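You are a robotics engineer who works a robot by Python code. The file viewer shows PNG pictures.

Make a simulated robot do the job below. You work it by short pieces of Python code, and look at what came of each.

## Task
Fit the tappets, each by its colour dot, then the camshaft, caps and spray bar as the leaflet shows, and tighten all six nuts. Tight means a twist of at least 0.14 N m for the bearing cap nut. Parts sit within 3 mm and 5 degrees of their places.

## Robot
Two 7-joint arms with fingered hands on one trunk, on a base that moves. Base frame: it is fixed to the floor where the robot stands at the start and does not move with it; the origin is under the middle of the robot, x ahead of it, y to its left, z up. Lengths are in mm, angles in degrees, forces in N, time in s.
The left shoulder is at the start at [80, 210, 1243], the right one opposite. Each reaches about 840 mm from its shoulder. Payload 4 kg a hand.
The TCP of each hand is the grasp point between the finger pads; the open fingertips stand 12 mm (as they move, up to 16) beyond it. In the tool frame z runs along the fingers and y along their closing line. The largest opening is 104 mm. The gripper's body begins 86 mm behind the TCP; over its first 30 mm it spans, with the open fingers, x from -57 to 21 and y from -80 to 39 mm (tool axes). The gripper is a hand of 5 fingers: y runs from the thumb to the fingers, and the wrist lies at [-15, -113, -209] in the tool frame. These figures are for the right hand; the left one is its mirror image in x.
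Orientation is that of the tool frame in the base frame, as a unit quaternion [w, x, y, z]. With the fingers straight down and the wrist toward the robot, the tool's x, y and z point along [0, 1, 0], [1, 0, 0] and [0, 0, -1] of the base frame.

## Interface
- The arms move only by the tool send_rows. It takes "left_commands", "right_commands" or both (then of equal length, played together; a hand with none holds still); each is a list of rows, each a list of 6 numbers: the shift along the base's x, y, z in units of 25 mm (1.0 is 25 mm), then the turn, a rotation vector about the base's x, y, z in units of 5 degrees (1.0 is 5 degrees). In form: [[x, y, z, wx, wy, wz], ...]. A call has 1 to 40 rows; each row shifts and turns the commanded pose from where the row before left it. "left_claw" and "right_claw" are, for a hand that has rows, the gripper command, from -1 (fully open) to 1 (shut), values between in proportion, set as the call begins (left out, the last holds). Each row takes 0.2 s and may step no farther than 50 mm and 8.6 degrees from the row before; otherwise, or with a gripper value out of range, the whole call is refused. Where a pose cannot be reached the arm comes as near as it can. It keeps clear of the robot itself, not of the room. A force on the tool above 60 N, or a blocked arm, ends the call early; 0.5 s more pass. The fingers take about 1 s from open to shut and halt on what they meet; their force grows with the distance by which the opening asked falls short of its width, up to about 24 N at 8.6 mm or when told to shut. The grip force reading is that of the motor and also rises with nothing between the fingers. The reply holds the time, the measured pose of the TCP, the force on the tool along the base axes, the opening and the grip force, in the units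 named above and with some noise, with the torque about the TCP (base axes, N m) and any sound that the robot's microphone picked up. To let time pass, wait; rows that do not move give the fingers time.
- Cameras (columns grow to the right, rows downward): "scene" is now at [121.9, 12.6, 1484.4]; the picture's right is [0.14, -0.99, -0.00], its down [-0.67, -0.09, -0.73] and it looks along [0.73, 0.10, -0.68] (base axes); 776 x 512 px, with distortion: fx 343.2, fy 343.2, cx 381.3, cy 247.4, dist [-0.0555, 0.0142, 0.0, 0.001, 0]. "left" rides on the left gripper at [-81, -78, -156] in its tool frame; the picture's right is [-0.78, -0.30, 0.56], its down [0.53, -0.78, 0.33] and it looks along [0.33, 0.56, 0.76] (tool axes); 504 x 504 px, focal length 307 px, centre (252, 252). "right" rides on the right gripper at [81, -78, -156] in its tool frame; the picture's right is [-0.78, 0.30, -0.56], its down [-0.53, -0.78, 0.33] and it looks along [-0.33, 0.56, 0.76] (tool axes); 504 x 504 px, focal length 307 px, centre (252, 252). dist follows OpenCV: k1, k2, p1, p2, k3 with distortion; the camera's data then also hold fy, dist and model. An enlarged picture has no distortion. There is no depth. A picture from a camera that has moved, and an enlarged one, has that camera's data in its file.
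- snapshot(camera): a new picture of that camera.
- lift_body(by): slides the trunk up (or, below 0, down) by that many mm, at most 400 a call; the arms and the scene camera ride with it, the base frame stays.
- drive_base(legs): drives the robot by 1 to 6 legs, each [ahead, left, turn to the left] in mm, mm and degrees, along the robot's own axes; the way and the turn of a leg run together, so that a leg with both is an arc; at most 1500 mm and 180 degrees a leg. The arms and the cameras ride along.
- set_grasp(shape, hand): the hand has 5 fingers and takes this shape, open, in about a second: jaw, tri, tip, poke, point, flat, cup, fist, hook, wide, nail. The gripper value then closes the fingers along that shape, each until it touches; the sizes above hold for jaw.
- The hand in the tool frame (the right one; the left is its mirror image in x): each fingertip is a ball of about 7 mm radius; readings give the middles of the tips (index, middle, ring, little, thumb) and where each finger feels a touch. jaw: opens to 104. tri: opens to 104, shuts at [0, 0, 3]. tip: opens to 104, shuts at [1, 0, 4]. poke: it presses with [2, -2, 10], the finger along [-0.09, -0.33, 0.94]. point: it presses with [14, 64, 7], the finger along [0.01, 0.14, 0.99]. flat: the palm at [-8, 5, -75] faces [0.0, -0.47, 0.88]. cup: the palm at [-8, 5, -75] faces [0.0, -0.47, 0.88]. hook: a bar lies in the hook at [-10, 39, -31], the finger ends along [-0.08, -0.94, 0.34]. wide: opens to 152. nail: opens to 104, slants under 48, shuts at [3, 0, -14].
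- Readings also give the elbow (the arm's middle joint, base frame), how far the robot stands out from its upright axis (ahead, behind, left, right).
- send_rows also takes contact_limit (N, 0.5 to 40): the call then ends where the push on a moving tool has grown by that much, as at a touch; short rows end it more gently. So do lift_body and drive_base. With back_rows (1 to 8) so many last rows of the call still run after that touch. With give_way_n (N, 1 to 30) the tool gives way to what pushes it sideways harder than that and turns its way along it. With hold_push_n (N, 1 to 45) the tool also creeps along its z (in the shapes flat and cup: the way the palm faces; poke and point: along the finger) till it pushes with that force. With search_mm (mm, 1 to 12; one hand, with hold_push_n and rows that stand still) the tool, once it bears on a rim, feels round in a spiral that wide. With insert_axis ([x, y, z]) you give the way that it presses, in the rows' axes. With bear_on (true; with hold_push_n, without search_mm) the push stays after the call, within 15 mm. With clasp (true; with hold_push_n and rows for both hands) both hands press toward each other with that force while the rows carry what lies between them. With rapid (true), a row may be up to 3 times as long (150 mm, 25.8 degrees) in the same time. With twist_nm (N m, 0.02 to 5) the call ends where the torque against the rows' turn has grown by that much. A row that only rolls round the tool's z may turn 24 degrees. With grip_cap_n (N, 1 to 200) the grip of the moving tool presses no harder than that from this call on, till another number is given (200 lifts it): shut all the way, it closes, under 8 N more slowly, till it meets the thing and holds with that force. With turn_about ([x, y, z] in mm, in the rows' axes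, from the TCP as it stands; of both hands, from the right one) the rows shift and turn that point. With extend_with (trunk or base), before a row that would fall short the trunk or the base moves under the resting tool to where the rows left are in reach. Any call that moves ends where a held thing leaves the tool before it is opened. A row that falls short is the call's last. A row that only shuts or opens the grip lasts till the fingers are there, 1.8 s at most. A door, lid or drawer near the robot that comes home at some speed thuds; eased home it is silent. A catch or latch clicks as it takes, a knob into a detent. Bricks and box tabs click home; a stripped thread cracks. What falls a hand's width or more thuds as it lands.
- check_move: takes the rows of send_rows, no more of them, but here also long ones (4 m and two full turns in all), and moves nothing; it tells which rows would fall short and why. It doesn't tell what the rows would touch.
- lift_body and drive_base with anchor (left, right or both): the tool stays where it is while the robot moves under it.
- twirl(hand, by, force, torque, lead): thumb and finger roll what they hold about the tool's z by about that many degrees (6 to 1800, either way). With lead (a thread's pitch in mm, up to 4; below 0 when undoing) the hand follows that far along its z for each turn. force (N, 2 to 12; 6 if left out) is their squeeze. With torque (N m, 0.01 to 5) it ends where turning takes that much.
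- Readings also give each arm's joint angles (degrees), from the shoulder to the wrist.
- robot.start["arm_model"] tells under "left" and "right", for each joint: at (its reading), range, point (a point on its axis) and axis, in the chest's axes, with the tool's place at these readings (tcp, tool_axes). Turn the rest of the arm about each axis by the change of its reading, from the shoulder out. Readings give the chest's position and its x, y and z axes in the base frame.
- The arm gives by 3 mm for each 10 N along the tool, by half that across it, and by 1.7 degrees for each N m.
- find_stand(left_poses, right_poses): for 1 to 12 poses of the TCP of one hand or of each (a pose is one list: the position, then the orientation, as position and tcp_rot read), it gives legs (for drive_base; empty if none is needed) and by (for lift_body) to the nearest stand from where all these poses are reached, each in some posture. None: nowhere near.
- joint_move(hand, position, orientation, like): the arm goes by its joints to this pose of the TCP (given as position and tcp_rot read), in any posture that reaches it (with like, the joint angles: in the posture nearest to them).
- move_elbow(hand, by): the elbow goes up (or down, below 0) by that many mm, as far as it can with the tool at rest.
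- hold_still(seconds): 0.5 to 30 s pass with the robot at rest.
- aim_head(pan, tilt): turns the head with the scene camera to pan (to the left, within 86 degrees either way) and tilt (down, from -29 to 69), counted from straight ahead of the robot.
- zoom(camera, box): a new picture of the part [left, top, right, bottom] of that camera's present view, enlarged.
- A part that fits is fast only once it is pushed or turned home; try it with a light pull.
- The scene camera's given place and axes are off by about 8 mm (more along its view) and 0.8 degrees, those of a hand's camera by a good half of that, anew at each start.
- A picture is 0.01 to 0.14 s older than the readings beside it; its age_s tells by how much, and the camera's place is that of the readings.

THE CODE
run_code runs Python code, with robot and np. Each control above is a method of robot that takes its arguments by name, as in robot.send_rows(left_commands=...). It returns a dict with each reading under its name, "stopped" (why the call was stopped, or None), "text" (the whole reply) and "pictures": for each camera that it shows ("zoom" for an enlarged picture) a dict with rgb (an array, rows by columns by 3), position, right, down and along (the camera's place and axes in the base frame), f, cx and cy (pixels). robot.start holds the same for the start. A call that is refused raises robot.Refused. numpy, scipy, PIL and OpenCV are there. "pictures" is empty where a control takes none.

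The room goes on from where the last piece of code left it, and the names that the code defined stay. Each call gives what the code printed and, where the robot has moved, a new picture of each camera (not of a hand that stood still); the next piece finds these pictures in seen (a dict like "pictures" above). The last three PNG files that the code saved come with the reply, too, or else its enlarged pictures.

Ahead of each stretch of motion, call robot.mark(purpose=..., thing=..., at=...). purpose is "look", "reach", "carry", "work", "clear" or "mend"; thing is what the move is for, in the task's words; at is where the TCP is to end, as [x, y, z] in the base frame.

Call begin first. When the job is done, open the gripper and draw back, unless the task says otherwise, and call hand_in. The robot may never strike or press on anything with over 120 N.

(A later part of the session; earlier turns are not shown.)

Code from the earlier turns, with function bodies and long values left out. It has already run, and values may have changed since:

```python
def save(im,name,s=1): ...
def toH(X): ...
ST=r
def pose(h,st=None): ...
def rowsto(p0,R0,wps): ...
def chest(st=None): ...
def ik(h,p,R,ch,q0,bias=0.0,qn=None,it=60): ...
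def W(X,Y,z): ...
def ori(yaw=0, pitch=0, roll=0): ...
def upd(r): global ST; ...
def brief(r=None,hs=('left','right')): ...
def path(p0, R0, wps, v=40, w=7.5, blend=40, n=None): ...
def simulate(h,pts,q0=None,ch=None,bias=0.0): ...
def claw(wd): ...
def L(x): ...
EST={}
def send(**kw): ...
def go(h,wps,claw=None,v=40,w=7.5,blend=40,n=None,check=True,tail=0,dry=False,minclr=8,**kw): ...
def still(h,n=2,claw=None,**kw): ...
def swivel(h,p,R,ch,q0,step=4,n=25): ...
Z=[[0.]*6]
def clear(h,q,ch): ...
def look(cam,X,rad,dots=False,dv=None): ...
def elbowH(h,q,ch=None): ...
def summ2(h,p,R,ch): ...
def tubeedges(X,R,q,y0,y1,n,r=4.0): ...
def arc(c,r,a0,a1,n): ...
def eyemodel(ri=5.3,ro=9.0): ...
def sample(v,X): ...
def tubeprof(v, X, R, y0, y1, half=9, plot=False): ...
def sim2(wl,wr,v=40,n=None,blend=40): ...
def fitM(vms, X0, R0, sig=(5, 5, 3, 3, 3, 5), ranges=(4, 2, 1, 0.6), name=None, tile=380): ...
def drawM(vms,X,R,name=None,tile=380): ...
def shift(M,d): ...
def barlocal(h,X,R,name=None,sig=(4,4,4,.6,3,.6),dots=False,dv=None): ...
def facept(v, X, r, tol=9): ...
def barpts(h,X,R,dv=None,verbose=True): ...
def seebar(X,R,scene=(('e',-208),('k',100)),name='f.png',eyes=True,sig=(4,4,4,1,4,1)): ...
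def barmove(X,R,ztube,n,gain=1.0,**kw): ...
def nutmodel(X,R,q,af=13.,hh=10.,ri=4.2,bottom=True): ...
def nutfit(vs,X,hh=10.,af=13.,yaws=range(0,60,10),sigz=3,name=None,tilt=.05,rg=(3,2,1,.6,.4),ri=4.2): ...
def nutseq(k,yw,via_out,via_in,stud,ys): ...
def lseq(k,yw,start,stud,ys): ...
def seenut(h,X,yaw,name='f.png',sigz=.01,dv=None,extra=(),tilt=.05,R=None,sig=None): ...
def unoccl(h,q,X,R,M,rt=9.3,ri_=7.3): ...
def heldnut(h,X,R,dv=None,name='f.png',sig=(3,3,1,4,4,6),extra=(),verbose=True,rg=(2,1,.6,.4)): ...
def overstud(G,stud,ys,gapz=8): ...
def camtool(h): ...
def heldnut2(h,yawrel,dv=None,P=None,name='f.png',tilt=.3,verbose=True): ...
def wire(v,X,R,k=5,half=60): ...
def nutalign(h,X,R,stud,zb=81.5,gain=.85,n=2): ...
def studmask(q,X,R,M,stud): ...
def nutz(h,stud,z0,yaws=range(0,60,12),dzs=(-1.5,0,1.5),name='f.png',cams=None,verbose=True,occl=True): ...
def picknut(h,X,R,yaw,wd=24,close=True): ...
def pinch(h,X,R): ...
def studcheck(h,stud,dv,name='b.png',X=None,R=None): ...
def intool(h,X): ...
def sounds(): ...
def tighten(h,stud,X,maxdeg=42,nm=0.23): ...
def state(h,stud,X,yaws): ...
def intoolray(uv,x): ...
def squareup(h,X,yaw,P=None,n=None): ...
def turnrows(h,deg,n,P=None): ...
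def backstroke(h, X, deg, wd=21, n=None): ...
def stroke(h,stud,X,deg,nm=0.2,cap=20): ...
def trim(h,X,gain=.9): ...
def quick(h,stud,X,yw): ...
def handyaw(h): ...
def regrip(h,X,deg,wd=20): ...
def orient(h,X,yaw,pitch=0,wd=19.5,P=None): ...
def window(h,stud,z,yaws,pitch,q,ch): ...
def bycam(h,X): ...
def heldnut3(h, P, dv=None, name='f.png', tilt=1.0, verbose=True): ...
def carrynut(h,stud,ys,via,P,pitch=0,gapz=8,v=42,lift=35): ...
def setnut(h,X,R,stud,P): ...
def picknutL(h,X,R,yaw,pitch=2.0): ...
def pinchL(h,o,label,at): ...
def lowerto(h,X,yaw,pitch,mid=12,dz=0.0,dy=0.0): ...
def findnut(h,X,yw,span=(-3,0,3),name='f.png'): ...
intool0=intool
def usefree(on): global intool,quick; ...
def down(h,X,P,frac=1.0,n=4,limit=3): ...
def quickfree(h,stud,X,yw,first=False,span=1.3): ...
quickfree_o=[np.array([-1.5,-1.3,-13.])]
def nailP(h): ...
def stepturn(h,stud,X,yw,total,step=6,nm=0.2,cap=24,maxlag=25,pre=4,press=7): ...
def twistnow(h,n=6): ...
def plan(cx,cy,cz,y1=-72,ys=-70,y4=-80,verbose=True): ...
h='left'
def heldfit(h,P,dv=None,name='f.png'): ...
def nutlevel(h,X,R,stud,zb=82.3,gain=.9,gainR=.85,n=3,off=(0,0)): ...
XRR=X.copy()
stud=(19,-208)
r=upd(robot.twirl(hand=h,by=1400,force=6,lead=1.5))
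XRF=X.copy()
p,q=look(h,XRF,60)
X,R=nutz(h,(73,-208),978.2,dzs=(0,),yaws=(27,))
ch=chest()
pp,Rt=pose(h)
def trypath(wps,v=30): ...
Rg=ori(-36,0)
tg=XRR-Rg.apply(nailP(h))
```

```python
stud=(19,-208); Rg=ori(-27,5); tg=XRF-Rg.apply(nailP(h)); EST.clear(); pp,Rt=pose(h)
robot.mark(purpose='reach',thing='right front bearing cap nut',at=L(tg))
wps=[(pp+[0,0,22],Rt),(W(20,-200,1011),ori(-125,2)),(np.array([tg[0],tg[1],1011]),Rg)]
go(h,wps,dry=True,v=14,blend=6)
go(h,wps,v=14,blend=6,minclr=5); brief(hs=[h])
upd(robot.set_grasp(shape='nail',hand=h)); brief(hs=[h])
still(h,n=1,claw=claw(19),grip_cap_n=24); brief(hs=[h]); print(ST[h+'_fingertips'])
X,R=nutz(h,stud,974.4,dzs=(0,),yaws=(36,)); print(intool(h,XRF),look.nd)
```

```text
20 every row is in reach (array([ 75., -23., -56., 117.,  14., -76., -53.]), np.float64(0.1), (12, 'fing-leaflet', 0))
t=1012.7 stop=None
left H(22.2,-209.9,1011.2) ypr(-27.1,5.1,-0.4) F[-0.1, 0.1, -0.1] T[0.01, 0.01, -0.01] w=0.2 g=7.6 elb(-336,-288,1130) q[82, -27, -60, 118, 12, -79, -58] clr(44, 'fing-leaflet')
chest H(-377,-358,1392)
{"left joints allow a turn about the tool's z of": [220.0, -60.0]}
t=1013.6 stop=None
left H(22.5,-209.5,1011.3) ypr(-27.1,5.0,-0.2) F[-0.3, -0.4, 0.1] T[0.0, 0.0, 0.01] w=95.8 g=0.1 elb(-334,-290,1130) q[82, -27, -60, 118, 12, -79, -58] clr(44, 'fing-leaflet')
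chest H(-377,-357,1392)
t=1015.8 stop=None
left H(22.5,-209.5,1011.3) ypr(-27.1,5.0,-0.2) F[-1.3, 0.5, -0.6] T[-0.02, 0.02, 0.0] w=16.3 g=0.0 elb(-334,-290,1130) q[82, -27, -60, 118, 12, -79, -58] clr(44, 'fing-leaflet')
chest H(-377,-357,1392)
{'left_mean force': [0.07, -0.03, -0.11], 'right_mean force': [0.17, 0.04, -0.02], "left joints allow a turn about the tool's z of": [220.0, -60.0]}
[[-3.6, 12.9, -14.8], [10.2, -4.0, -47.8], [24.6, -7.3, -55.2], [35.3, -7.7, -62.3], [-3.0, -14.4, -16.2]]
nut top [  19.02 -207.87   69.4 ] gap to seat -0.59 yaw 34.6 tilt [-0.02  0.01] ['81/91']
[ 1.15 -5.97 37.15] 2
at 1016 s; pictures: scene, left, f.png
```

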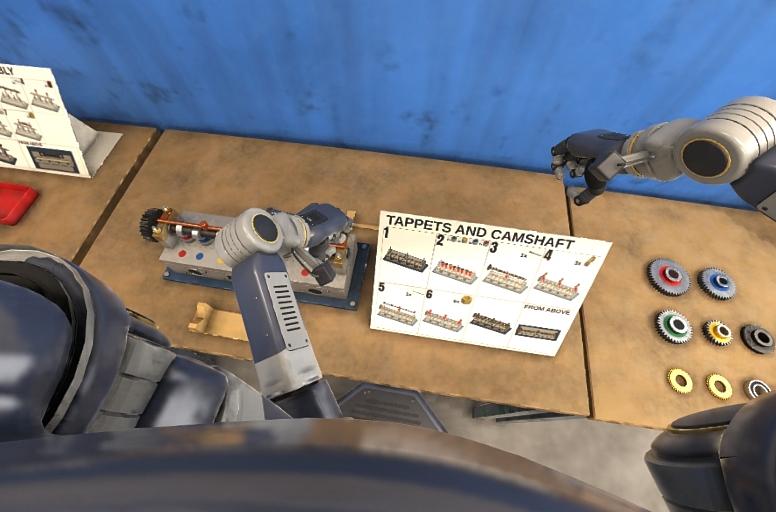

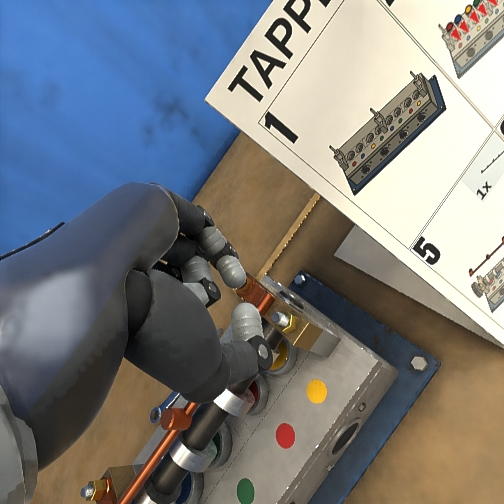

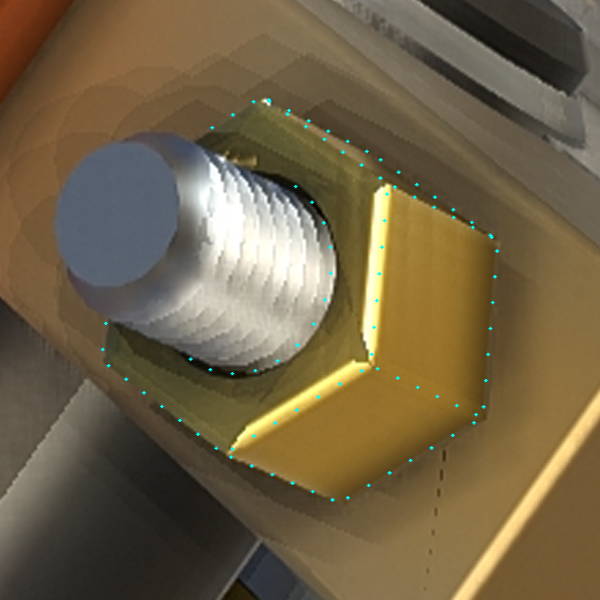

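```python
o=intool(h,XRF); pp,Rt=pose(h); Rg=ori(-28,5); P=nailP(h); tg=pp+Rt.apply(o)-Rg.apply(P); EST.pop(h,None)
go(h,[(tg+[0,0,14],Rg)],v=12,tail=2,check=False,claw=claw(20)); brief(hs=[h]); print(ST[h+'_fingertips'])
o=intool(h,XRF); print(o.round(2)); X,R=nutz(h,stud,974.4,dzs=(0,),yaws=(35,))
```

```text
t=1017.4 stop=None
left H(21.5,-207.7,975.6) ypr(-27.9,5.3,0.1) F[-1.3, -0.5, -1.2] T[-0.01, 0.02, 0.0] w=19.2 g=0.0 elb(-339,-294,1132) q[80, -28, -54, 112, 15, -73, -64] clr(35, 'palm-studs')
chest H(-377,-357,1392)
{'left_mean force': [0.19, 0.09, -0.24], 'right_mean force': [-0.37, -0.14, -0.05], "left joints allow a turn about the tool's z of": [220.0, -60.0]}
[[-3.6, 17.4, -13.6], [8.6, -4.3, -47.6], [25.0, -6.8, -55.3], [35.3, -7.7, -62.3], [-1.6, -18.1, -14.7]]
[-0.78 -2.88  1.77]
nut top [  19.   -207.95   69.48] gap to seat -0.52 yaw 35.2 tilt [-0.    0.01] ['55/65']
at 1017 s; pictures: scene, left, f.png
```

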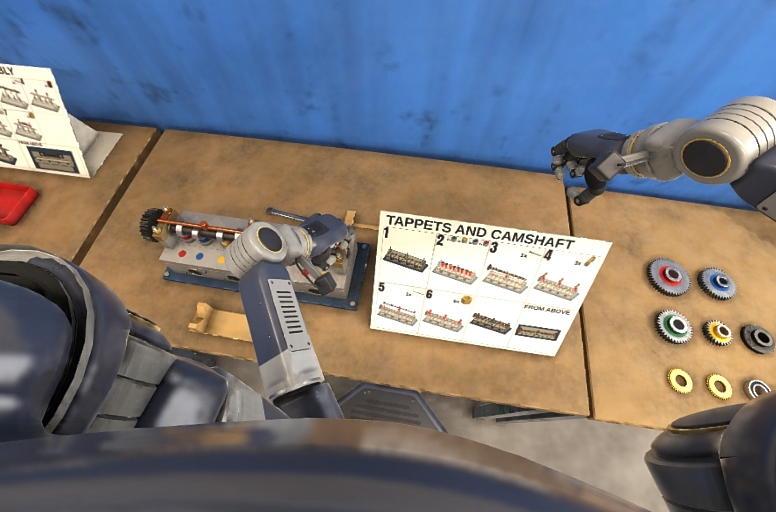

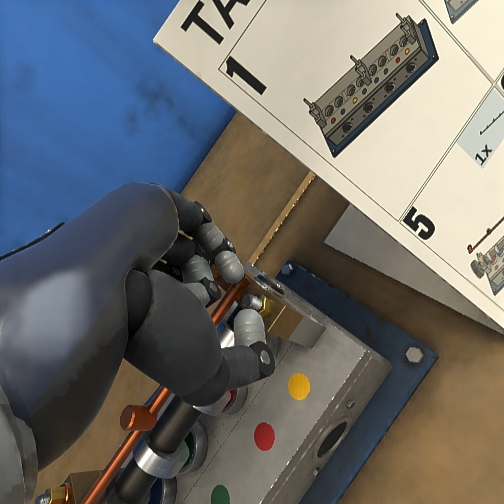

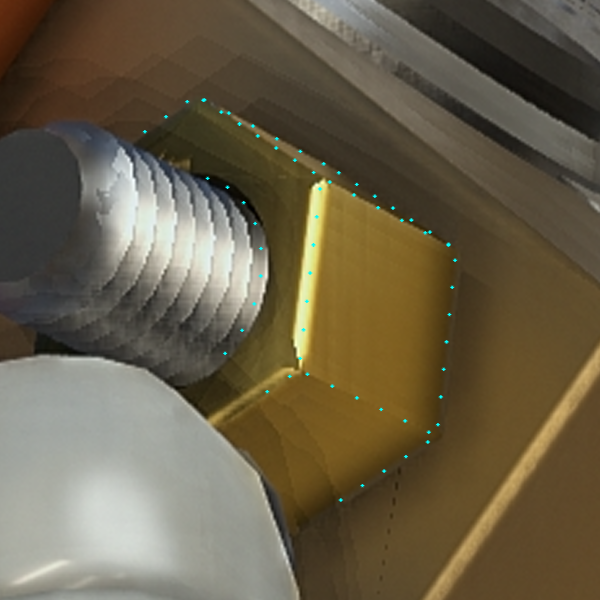

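```python
P=np.array([-0.8,-1.1,-13.2]); d=pose(h)[1].apply(o-P); print(d)
rows=[[d[0]/25*.9,d[1]/25*.9,d[2]/25*.25,0,0,0]]+[[0,0,d[2]/25*.25,0,0,0]]*3
send(**{h+'_commands':[L(r) for r in rows]+Z},contact_limit=3); brief(hs=[h]); o=intool(h,XRF); print('nut in tool',o.round(2),ST[h+'_fingertips'])
X,R=nutz(h,stud,974.4,dzs=(0,),yaws=(35,))
```

```text
[ -0.29   0.24 -15.08]
t=1018.5 stop=None
left H(21.4,-207.7,961.7) ypr(-27.9,5.3,0.1) F[-0.2, -0.6, 0.0] T[-0.01, -0.03, -0.01] w=19.2 g=0.1 elb(-342,-297,1134) q[79, -29, -52, 110, 16, -71, -66] clr(20, 'palm-studs')
chest H(-377,-357,1392)
{"left joints allow a turn about the tool's z of": [220.0, -60.0]}
nut in tool [ -0.1   -0.41 -12.91] [[-3.6, 17.4, -13.6], [8.6, -4.3, -47.6], [25.0, -6.8, -55.3], [35.3, -7.7, -62.3], [-1.6, -18.1, -14.7]]
nut top [  19.01 -207.9    69.35] gap to seat -0.65 yaw 35.1 tilt [-0.01  0.01] ['69/75']
at 1019 s; pictures: scene, left, f.png
```

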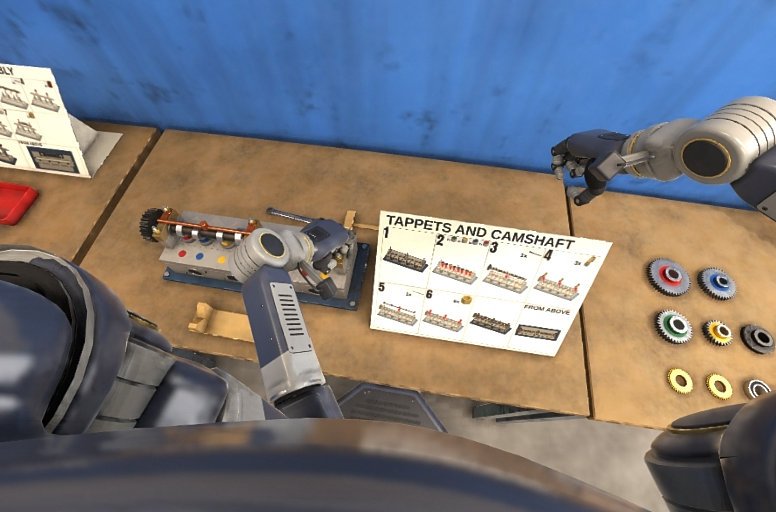

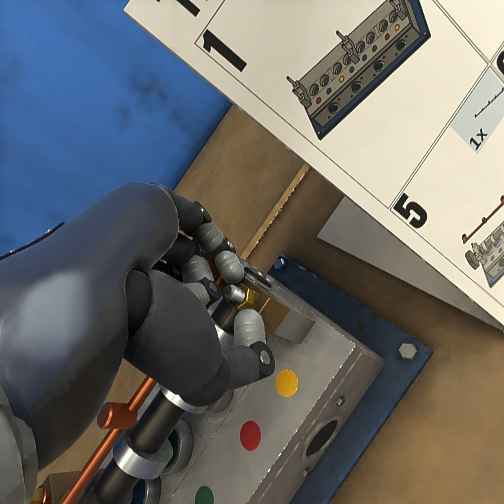

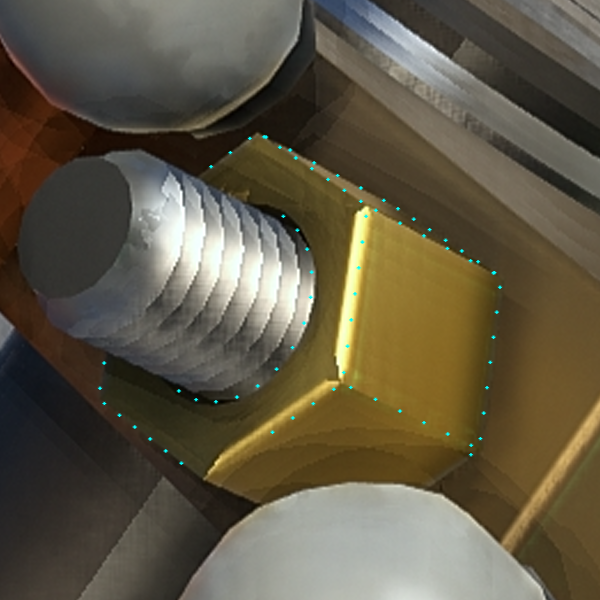

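```python
robot.mark(purpose='work',thing='right front bearing cap nut',at=L(pose(h)[0]))
yw=stepturn(h,stud,XRF,-24.8,66,step=6,nm=0.215,maxlag=17,pre=4,press=7)
brief(hs=[h])
```

```text
grip 23.8 8.6 [[-0.3, 5.3, -9.9], None, None, None, [1.2, -7.2, -8.9]]
hand -27.9 nut -21.3 lag 6.6 T 0.00 g 24 w 8.6 Txy [ 0.05 -0.  ] F [ 0.7  1.7 -1.8] nut [  0.2  -0.6 -12.5] tips [ -2.9  10.4 -12.5] [ -3.6 -13.7 -16.5] touch [-0.3, 5.3, -9.9] [1.2, -7.2, -8.9] ['23/23'] []
hand -33.9 nut -25.7 lag 8.3 T 0.09 g 24 w 8.6 Txy [ 0.   -0.03] F [-0.3  1.1 -5.7] nut [ -0.3  -0.7 -12.3] tips [ -2.9  10.4 -12.5] [ -4.5 -12.8 -16.2] touch [-3.7, 7.5, -10.7] [0.2, -7.2, -8.7] ['20/22'] []
hand -39.4 nut -28.0 lag 11.3 T 0.12 g 24 w 8.6 Txy [0.06 0.02] F [ 0.1  2.7 -6. ] nut [ -0.4  -0.2 -12.2] tips [ -2.9  10.4 -12.5] [ -4.5 -12.8 -16.2] touch [-3.6, 6.4, -10.0] [0.1, -7.2, -8.1] ['22/22'] []
hand -45.7 nut -37.1 lag 8.6 T 0.12 g 24 w 8.7 Txy [ 0.06 -0.01] F [ 0.9 -0.4 -8. ] nut [ -0.2  -0.8 -12.6] tips [ -3.2  10.7 -14.2] [ -4.5 -12.8 -16.2] touch [-3.9, 7.6, -11.0] [0.3, -6.8, -8.9] ['20/22'] []
hand -51.5 nut -43.9 lag 7.6 T 0.14 g 24 w 8.7 Txy [0.07 0.  ] F [ 1.7  2.5 -7.6] nut [ -0.9   0.2 -12.1] tips [ -3.2  10.7 -14.2] [ -4.5 -12.8 -16.2] touch [-4.6, 7.1, -9.7] [-0.6, -7.0, -8.1] ['21/22'] []
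hand -57.5 nut -46.2 lag 11.3 T 0.13 g 24 w 8.7 Txy [ 0.05 -0.02] F [ 1.2  1.9 -5.7] nut [ -0.4  -0.5 -12.1] tips [ -3.   11.5 -13.1] [ -4.5 -12.8 -16.2] touch [-4.7, 8.0, -10.4] [-1.1, -7.4, -7.9] ['26/26'] []
hand -63.5 nut -51.7 lag 11.8 T 0.19 g 24 w 8.7 Txy [ 0.05 -0.01] F [ 2.4  2.2 -7.3] nut [ -0.7  -0.5 -12.3] tips [ -3.   11.5 -13.1] [ -4.5 -12.8 -16.2] touch [-5.2, 6.3, -10.3] [-1.7, -7.7, -8.1] ['26/26'] []
hand -69.3 nut -55.1 lag 14.3 T 0.22 g 24 w 8.5 Txy [ 0.07 -0.  ] F [ 2.1 -0.5 -7.4] nut [ -0.2  -0.9 -12.2] tips [ -3.   11.5 -13.1] [ -4.3 -12.6 -13.9] touch [-4.0, 6.5, -8.6] [-0.6, -7.9, -8.5] ['22/22'] []
hand -75.3 nut -55.4 lag 19.9 T 0.18 g 24 w 8.6 Txy [0.06 0.01] F [ 2.2  1.4 -6.5] nut [  1.1  -1.4 -11.5] tips [ -3.   11.5 -13.1] [ -4.3 -12.6 -13.9] touch [-2.4, 7.0, -8.4] [0.5, -8.7, -8.4] ['23/23'] []
t=1024.4 stop=None
left H(20.7,-210.2,962.0) ypr(-75.3,5.0,0.4) F[2.3, -0.4, 6.6] T[0.07, 0.03, 0.17] w=8.6 g=23.9 elb(-293,-80,1097) q[72, 14, -70, 94, 53, -87, -75] clr(21, 'palm-studs')
chest H(-376,-357,1391)
{'left_touch': [[-2.4, 7.0, -8.4], None, None, None, [0.5, -8.7, -8.4]], "left joints allow a turn about the tool's z of": [160.0, -110.0]}
at 1024 s; pictures: scene, left, f.png
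```

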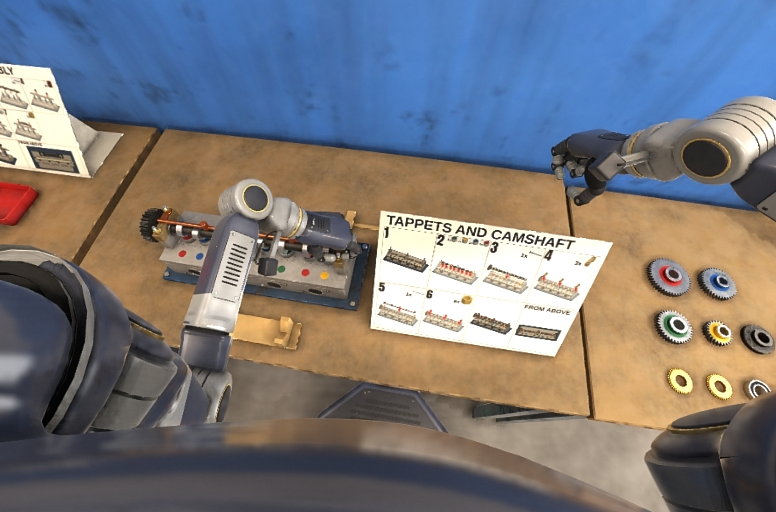

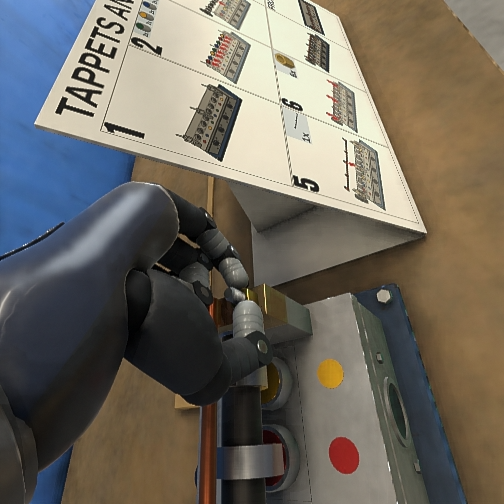

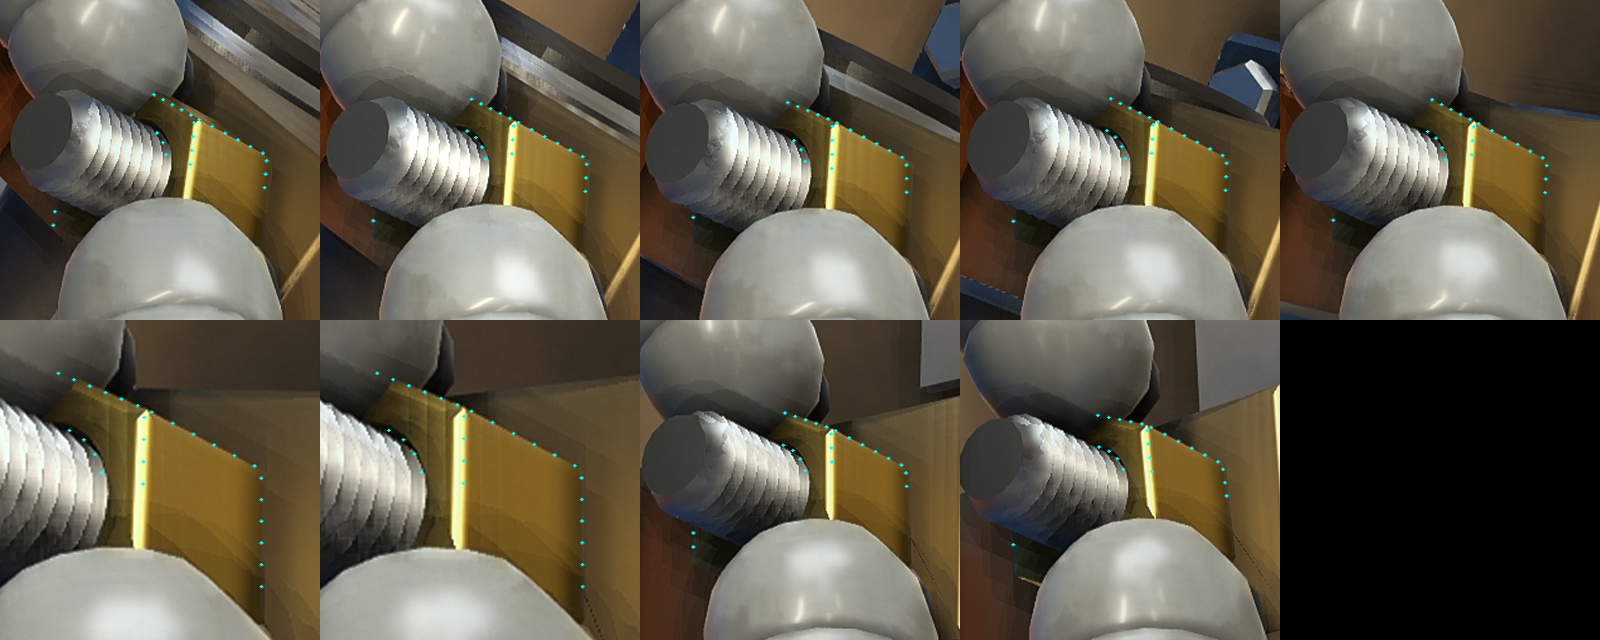

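```python
twistnow(h,5); print(quick(h,stud,XRF,-56))
```

```text
[0.18 0.19 0.13 0.19 0.16] 0.172 [1.2, 0.1, 5.7] [[-2.6, 7.2, -8.5], None, None, None, [0.2, -8.5, -7.9]]
(np.float64(-54.378656896709856), array([  1.13,  -1.36, -11.61]), ['22/22'])
at 1027 s; pictures: scene, 3396_zoom.png, 3397_zoom.png, 3399_zoom.png
```

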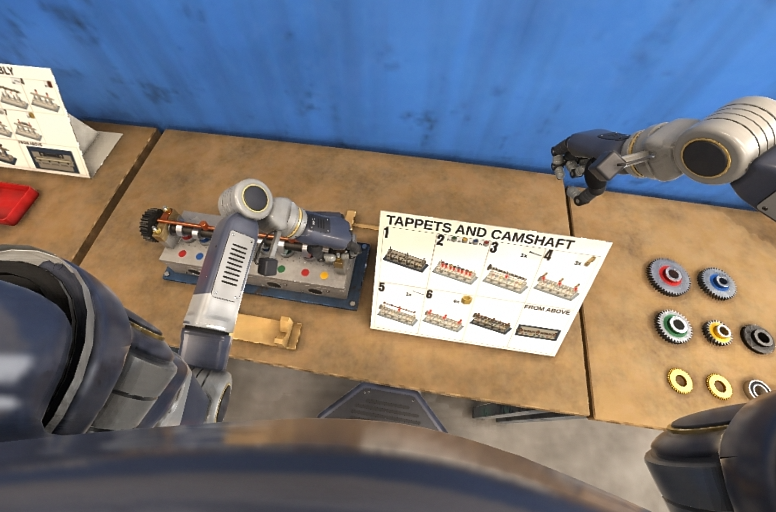

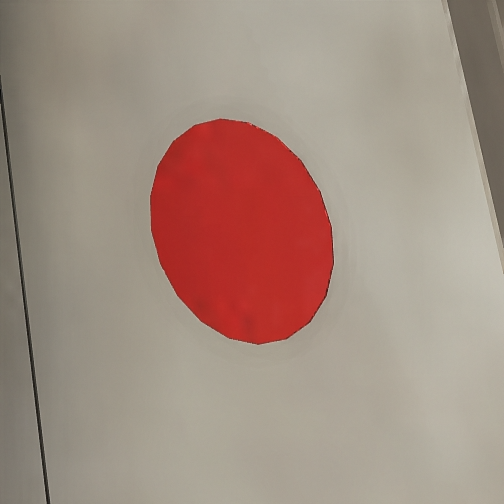

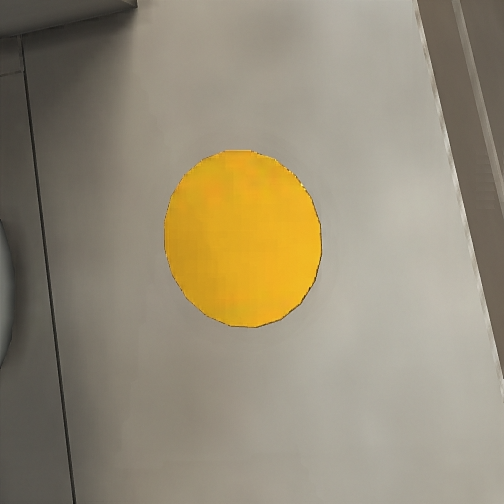

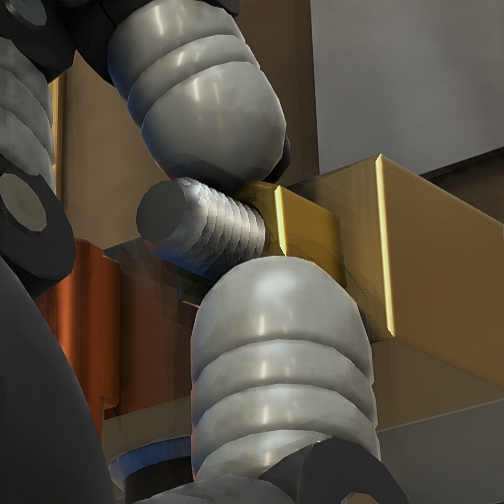

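```python
stud=(73,-208); Rg=ori(-36,0); tg=XRR-Rg.apply(nailP(h))
robot.mark(purpose='clear',thing='right front bearing cap nut',at=L(pose(h)[0]+[0,0,28]))
still(h,n=1,claw=claw(20)); brief(hs=[h]); print(ST[h+'_fingertips']); EST.clear(); pp,Rt=pose(h)
assert ST[h+'_grip_width']>15.5
robot.mark(purpose='reach',thing='right rear bearing cap nut',at=L(tg))
wps=[(pp+[0,0,28],Rt),(W(46,-207,998),ori(-55,2)),(tg+[0,0,26],Rg)]
go(h,wps,v=14,blend=8,tail=1); brief(hs=[h]); print(ST[h+'_fingertips'])
X,R=nutz(h,stud,978.2,dzs=(0,),yaws=(27,)); print(intool(h,XRR),look.nd)
o=findnut(h,XRR,-33,span=(-4,-1.5,1,3.5),name='a.png')
```

```text
t=1029.0 stop=None
left H(20.3,-209.5,961.8) ypr(-75.1,4.8,0.3) F[-0.9, 0.5, 0.9] T[0.0, -0.01, -0.02] w=19.5 g=0.0 elb(-294,-79,1098) q[72, 14, -70, 94, 53, -87, -74] clr(22, 'palm-studs')
chest H(-376,-358,1393)
{'left_mean force': [0.04, -0.81, 0.64], 'right_mean force': [0.14, 0.24, 0.09], "left joints allow a turn about the tool's z of": [160.0, -110.0]}
[[-2.4, 17.3, -13.0], [8.4, -3.8, -50.1], [24.6, -6.5, -59.1], [36.7, -7.6, -65.8], [-2.5, -18.0, -15.0]]
t=1031.5 stop=None
left H(73.8,-208.9,988.0) ypr(-37.1,0.2,-0.1) F[0.9, 0.2, -0.6] T[-0.02, 0.01, 0.01] w=19.5 g=0.0 elb(-288,-98,1100) q[62, 11, -65, 102, 30, -74, -31] clr(46, 'palm-leaflet')
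chest H(-376,-358,1393)
{"left joints allow a turn about the tool's z of": [180.0, -110.0]}
[[-2.4, 17.3, -13.0], [7.9, -4.6, -47.8], [24.7, -6.7, -54.8], [36.0, -9.9, -62.1], [-2.5, -18.0, -15.0]]
nut top [  73.01 -207.94   72.45] gap to seat -1.55 yaw 26.8 tilt [-0.01  0.  ] ['65/70']
[ 1.35 -1.88 10.16] 1
nut [  72.91 -209.04   73.19] yaw -33.01203594233183 ['68/73'] in tool [ 0.94 -2.22 10.03]
at 1031 s; pictures: scene, left, f.png, a.png
```

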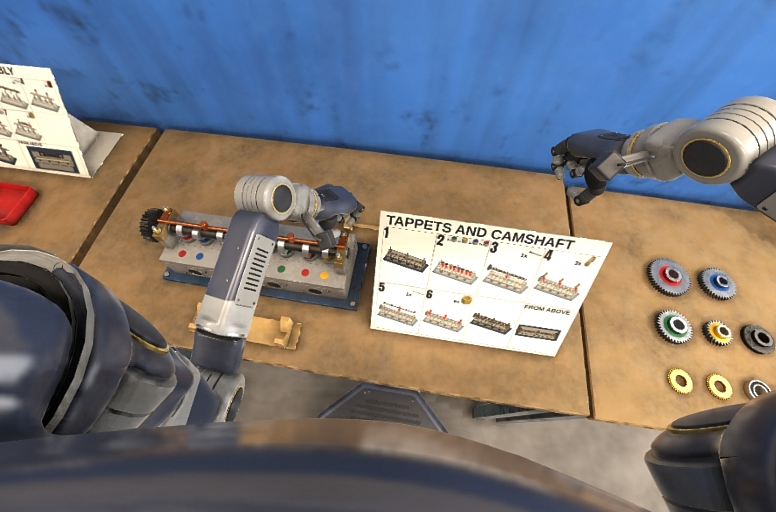

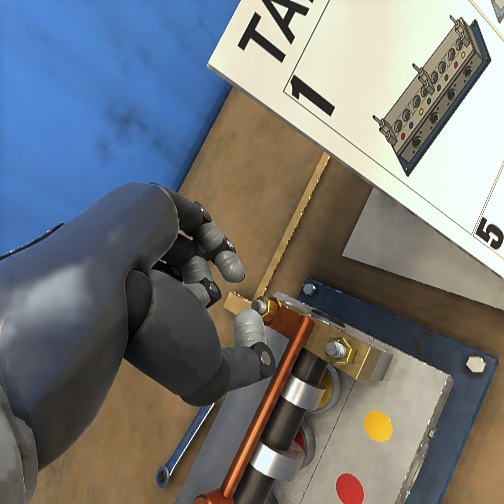

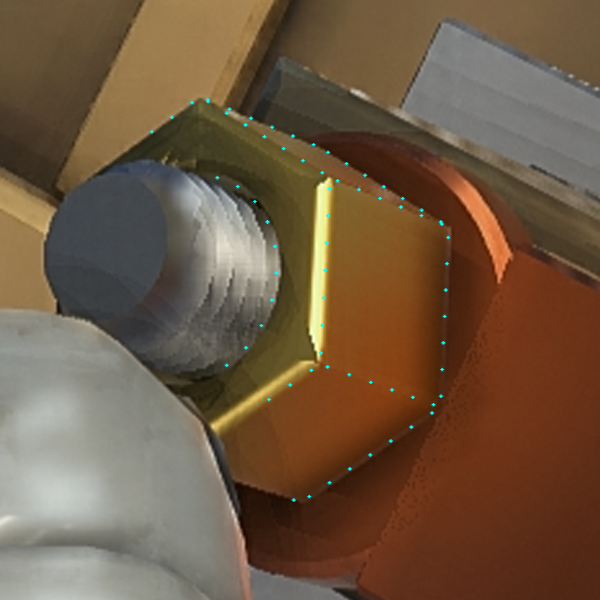

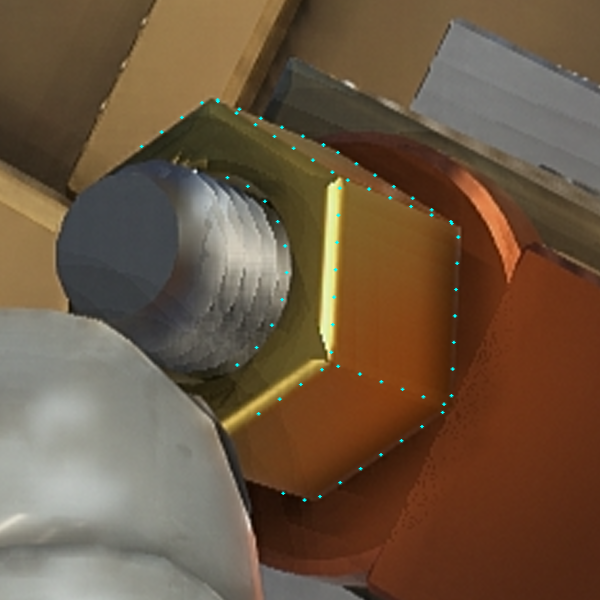

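```python
usefree(True); usefree.yw=-33.0; EST.clear(); P=np.array([-0.8,-1.3,-12.8]); d=pose(h)[1].apply(o-P)
rows=[[d[0]/25*.6,d[1]/25*.6,d[2]/25*.25,0,0,0],[d[0]/25*.35,d[1]/25*.35,d[2]/25*.25,0,0,0]]+[[0,0,d[2]/25*.5/3,0,0,0]]*3
send(**{h+'_commands':[L(r_) for r_ in rows]+Z},contact_limit=3); brief(hs=[h])
o=findnut(h,XRR,-33,span=(-3.5,-1.2,1.2,3.5)); quickfree_o[0]=o; print(ST[h+'_fingertips']); print(intool0(h,XRR))
p,q=look(h,XRR,45); save(p['rgb'],'a.png',1.5)
```

```text
t=1032.9 stop=None
left H(74.9,-207.4,964.4) ypr(-37.1,0.3,-0.2) F[0.4, -0.3, -0.9] T[0.01, -0.02, 0.0] w=19.5 g=0.1 elb(-299,-109,1092) q[64, 8, -65, 98, 29, -71, -36] clr(26, 'palm-studs')
chest H(-376,-358,1393)
{"left joints allow a turn about the tool's z of": [180.0, -110.0]}
nut [  75.05 -208.14   73.2 ] yaw -33.288294924963516 ['78/82'] in tool [  0.6   -0.42 -11.91]
[[-2.4, 17.3, -13.0], [7.9, -4.6, -47.8], [24.7, -6.7, -54.8], [36.0, -9.9, -62.1], [-2.5, -18.0, -15.0]]
[  0.21  -0.88 -12.12]
at 1033 s; pictures: scene, left, f.png, a.png
```

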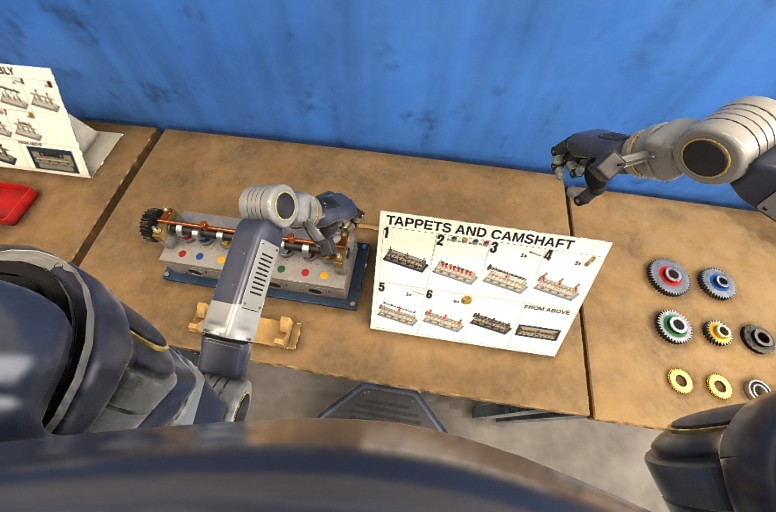

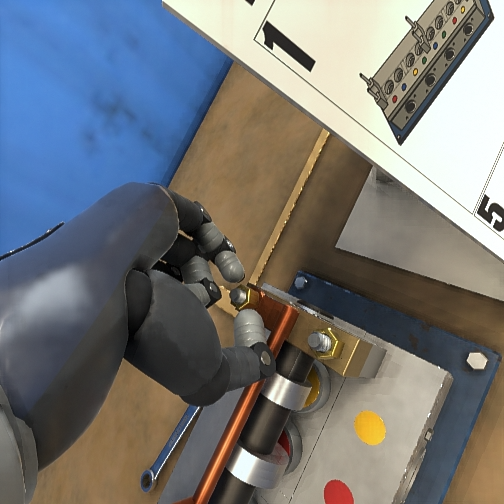

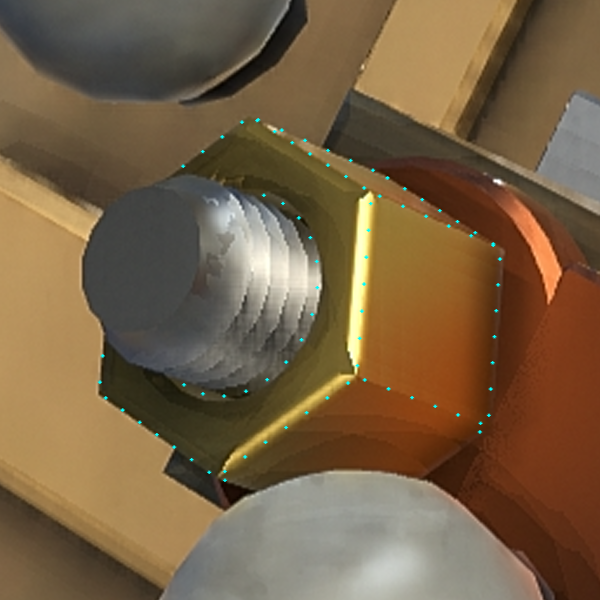

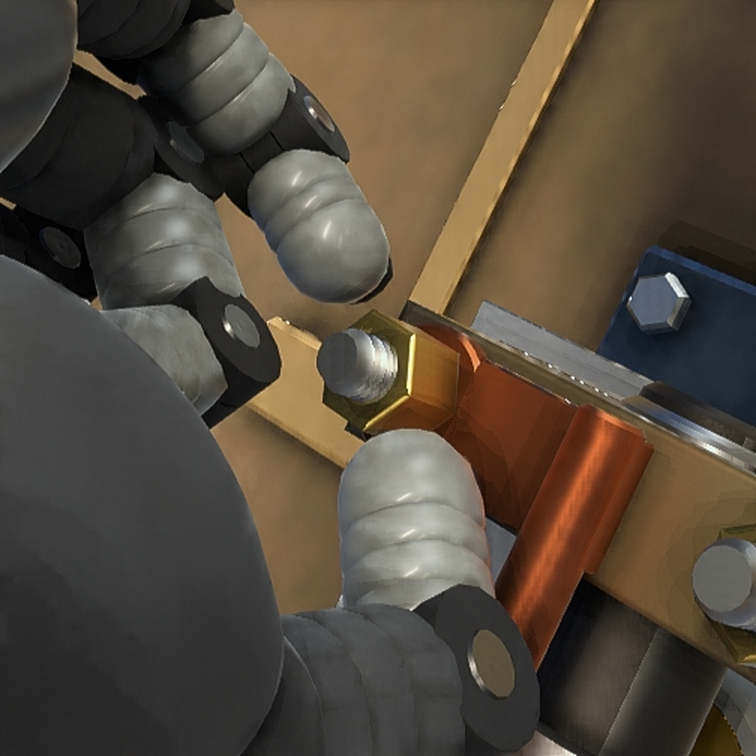

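```python
robot.mark(purpose='work',thing='right rear bearing cap nut',at=L(pose(h)[0]))
d=pose(h)[1].apply([1.0,0.3,0.4]); send(**{h+'_commands':[[*L(d/25),0,0,0]]+Z,h+'_claw':1},grip_cap_n=24); brief(hs=[h]); quickfree_o[0]=np.array([-0.6,-1,-12.3])
yw=stepturn(h,stud,XRR,-33.2,66,step=6,nm=0.215,maxlag=17,pre=4,press=7)
brief(hs=[h])
```

```text
t=1034.5 stop=None
left H(75.1,-206.3,964.1) ypr(-36.8,0.2,-0.1) F[1.7, -1.4, 1.0] T[0.03, 0.08, -0.03] w=8.5 g=24.7 elb(-298,-109,1092) q[64, 8, -65, 98, 29, -71, -36] clr(26, 'palm-studs')
chest H(-376,-358,1393)
{'left_touch': [[0.1, 6.2, -9.3], None, None, None, [0.5, -7.2, -9.1]], "left joints allow a turn about the tool's z of": [180.0, -110.0]}
hand -36.8 nut -32.9 lag 3.9 T -0.03 g 25 w 8.5 Txy [ 0.07 -0.03] F [ 0.   2.2 -1. ] nut [ -1.   -0.3 -11.9] tips [ -3.4  11.2 -13.6] [ -3.5 -13.7 -16.2] touch [0.1, 6.2, -9.3] [0.5, -7.2, -9.1] ['42/45'] []
hand -42.6 nut -35.4 lag 7.2 T 0.05 g 25 w 7.4 Txy [ 0.01 -0.03] F [ 2.8  1.8 -2.1] nut [ -1.5  -1.6 -12.1] tips [ -3.4  11.2 -13.6] [ -3.6 -12.  -15.3] touch [-2.4, 6.4, -9.2] [-0.1, -7.0, -9.0] ['37/41'] []
hand -48.6 nut -40.7 lag 7.9 T 0.09 g 23 w 7.5 Txy [ 0.03 -0.06] F [ 1.6  1.2 -5.4] nut [ -1.1  -0.9 -12.4] tips [ -3.4  11.2 -13.6] [ -3.2 -13.  -15.7] touch [-3.8, 6.0, -9.6] [0.1, -7.0, -8.7] ['28/29'] []
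hand -54.5 nut -46.5 lag 8.0 T 0.09 g 24 w 7.5 Txy [0.01 0.  ] F [ 2.8  3.  -5.9] nut [ -1.2  -1.1 -11.9] tips [ -3.4  11.2 -13.6] [ -3.2 -13.  -15.7] touch [-5.5, 5.3, -9.0] [-0.2, -7.2, -8.9] ['36/37'] []
hand -60.3 nut -43.5 lag 16.9 T 0.08 g 24 w 7.9 Txy [-0.02 -0.01] F [ 1.9  0.8 -7.9] nut [ -1.9  -2.4 -12.5] tips [ -3.4  11.2 -13.6] [ -3.2 -13.  -15.7] touch [-5.9, 6.3, -9.2] [-0.9, -7.3, -8.3] ['28/29'] []
hand -66.3 nut -55.2 lag 11.1 T 0.15 g 24 w 7.9 Txy [0. 0.] F [ 2.7  0.2 -2.5] nut [ -2.5  -2.6 -13.2] tips [ -3.4  11.2 -13.6] [ -3.9 -13.1 -14.2] touch [-4.6, 6.9, -8.6] [-1.1, -8.4, -9.5] ['30/31'] []
hand -72.1 nut -61.8 lag 10.3 T 0.18 g 24 w 8.0 Txy [0.03 0.01] F [ 3.8  1.1 -4.9] nut [ -0.5  -0.4 -11. ] tips [ -3.4  11.2 -13.6] [ -3.9 -13.3 -16.4] touch [-5.2, 5.8, -8.0] [-1.1, -7.6, -9.0] ['27/29'] []
hand -78.3 nut -68.4 lag 9.9 T 0.20 g 24 w 8.0 Txy [ 0.02 -0.01] F [ 5.9  1.2 -6.7] nut [ -1.4  -0.8 -12.2] tips [ -3.4  11.2 -13.6] [ -3.9 -13.3 -16.4] touch [-5.2, 5.9, -7.6] [-1.5, -8.4, -8.4] ['30/31'] []
hand -84.4 nut -72.6 lag 11.8 T 0.22 g 24 w 8.0 Txy [0.02 0.02] F [ 6.1 -1.1 -6.8] nut [ -1.2  -1.2 -12.7] tips [ -3.4  11.2 -13.6] [ -3.9 -13.3 -16.4] touch [-4.6, 6.7, -7.5] [-0.8, -8.2, -9.1] ['32/34'] []
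hand -89.9 nut -71.7 lag 18.2 T 0.20 g 24 w 8.0 Txy [-0.01 -0.01] F [ 5.9 -0.7 -6.2] nut [ -1.5  -2.2 -13.9] tips [ -3.4  11.2 -13.6] [ -3.  -13.4 -15. ] touch [-4.4, 6.0, -8.0] [-1.0, -7.4, -9.2] ['27/28'] []
t=1039.8 stop=None
left H(75.8,-210.9,964.7) ypr(-89.9,0.3,0.2) F[5.9, 0.4, 6.2] T[0.0, 0.07, 0.19] w=8.0 g=24.3 elb(-201,-9,1141) q[48, 35, -66, 77, 68, -83, -77] clr(24, 'palm-studs')
chest H(-376,-357,1392)
{'left_touch': [[-4.4, 6.0, -8.0], None, None, None, [-1.0, -7.4, -9.2]], "left joints allow a turn about the tool's z of": [120.0, -170.0]}
at 1040 s; pictures: scene, left, f.png
```

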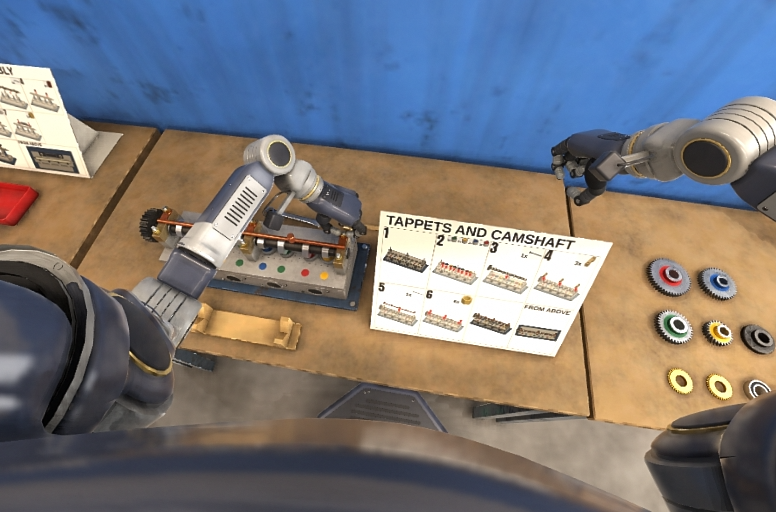

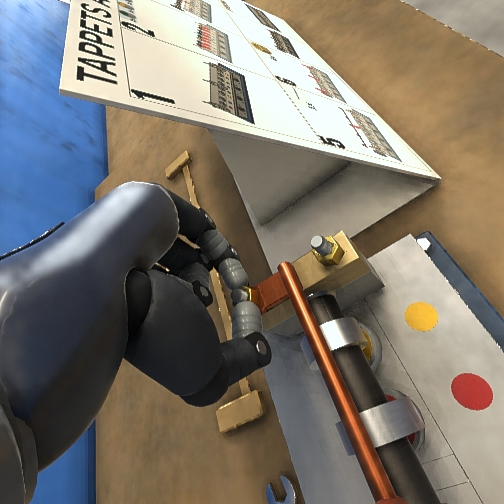

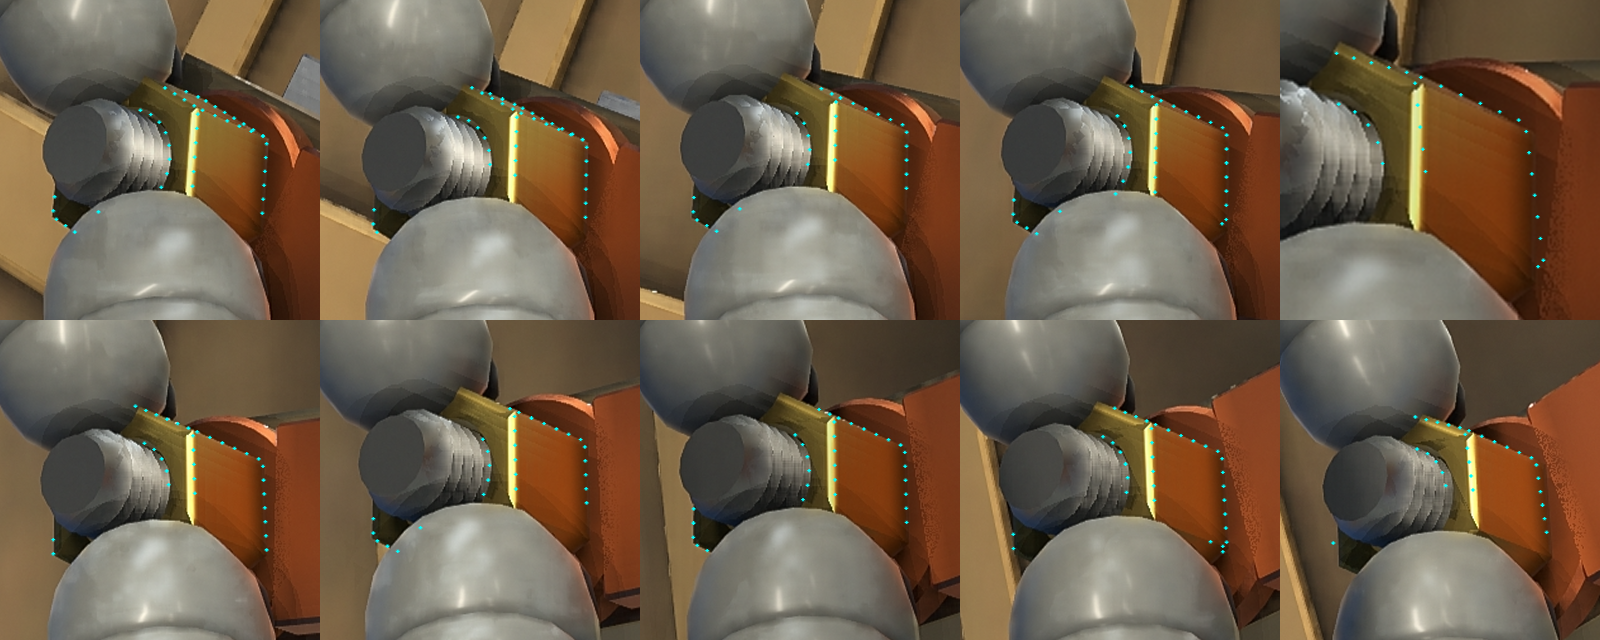

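```python
usefree(False); Rg=ori(-70,0); end=W(-20,-70,1140)
robot.mark(purpose='clear',thing='right rear bearing cap nut',at=L(end))
still(h,n=1,claw=claw(21)); brief(hs=[h]); EST.clear(); pp,Rt=pose(h); assert ST[h+'_grip_width']>16
go(h,[(pp+[0,0,30],Rt),(pp+[-4,14,60],Rt)],v=22,blend=10); brief(hs=[h])
X,R=nutz(h,(19,-208),974.4,dzs=(0,),yaws=(0,4,56),name='a.png'); X,R=nutz(h,(73,-208),978.2,dzs=(0,),yaws=(44,48),name='b.png')
pp,Rt=pose(h); pts=path(pp,Rt,[(W(40,-140,1090),ori(-80)),(end,Rg)],v=35); rows=rowsto(pp,Rt,pts)
c=robot.check_move(left_commands=rows); print(c['text'].split('\n')[0],simulate(h,pts)); assert 'every row is in reach' in c['text']
send(left_commands=rows,left_claw=-1,right_commands=[[0.]*6]*len(rows),right_claw=-1); brief()
```

```text
t=1041.5 stop=None
left H(75.3,-210.6,964.8) ypr(-90.0,0.3,0.2) F[0.1, -0.3, -0.4] T[0.01, -0.03, -0.04] w=20.8 g=0.0 elb(-201,-9,1141) q[48, 36, -65, 77, 68, -83, -77] clr(24, 'palm-studs')
chest H(-376,-356,1392)
{'left_mean force': [0.36, -0.05, 0.05], 'right_mean force': [-0.16, 0.06, 0.2], "left joints allow a turn about the tool's z of": [120.0, -100.0]}
t=1042.9 stop=None
left H(67.5,-195.8,1021.2) ypr(-90.4,0.3,0.0) F[0.2, -0.3, 0.2] T[-0.02, -0.05, 0.02] w=20.0 g=0.2 elb(-196,-0,1150) q[51, 38, -63, 85, 70, -91, -72] clr(41, 'fing-leaflet')
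chest H(-377,-356,1392)
{"left joints allow a turn about the tool's z of": [130.0, -150.0]}
nut top [  19.01 -208.01   69.46] gap to seat -0.53 yaw 4.4 tilt [0.   0.01] ['89/91']
nut top [  72.91 -208.03   73.24] gap to seat -0.76 yaw 43.9 tilt [0.   0.01] ['79/79']
every row is in reach (array([  77.,   40.,  -52.,  109.,   79., -112.,  -55.]), np.float64(0.0), (48, 'fing-leaflet', 0))
t=1045.1 stop=None
left H(-18.4,-67.2,1143.9) ypr(-70.7,0.1,-0.1) F[0.5, 0.1, -0.7] T[0.01, 0.02, 0.0] w=98.3 g=0.1 elb(-299,82,1195) q[86, 51, -67, 108, 89, -100, -54] clr(202, 'palm-studs')
right H(114.7,-589.6,1161.4) ypr(24.6,-0.1,-0.1) F[0.6, 0.1, 0.0] T[0.0, 0.01, -0.03] w=102.3 g=0.0 elb(-207,-852,1398) q[68, 91, -95, 107, 78, -49, 19] clr(103, 'thumb-leaflet')
chest H(-377,-357,1392)
{"left joints allow a turn about the tool's z of": [150.0, -110.0], "right joints allow a turn about the tool's z of": [170.0, -180.0]}
at 1045 s; pictures: scene, right, left, a.png, b.png
```

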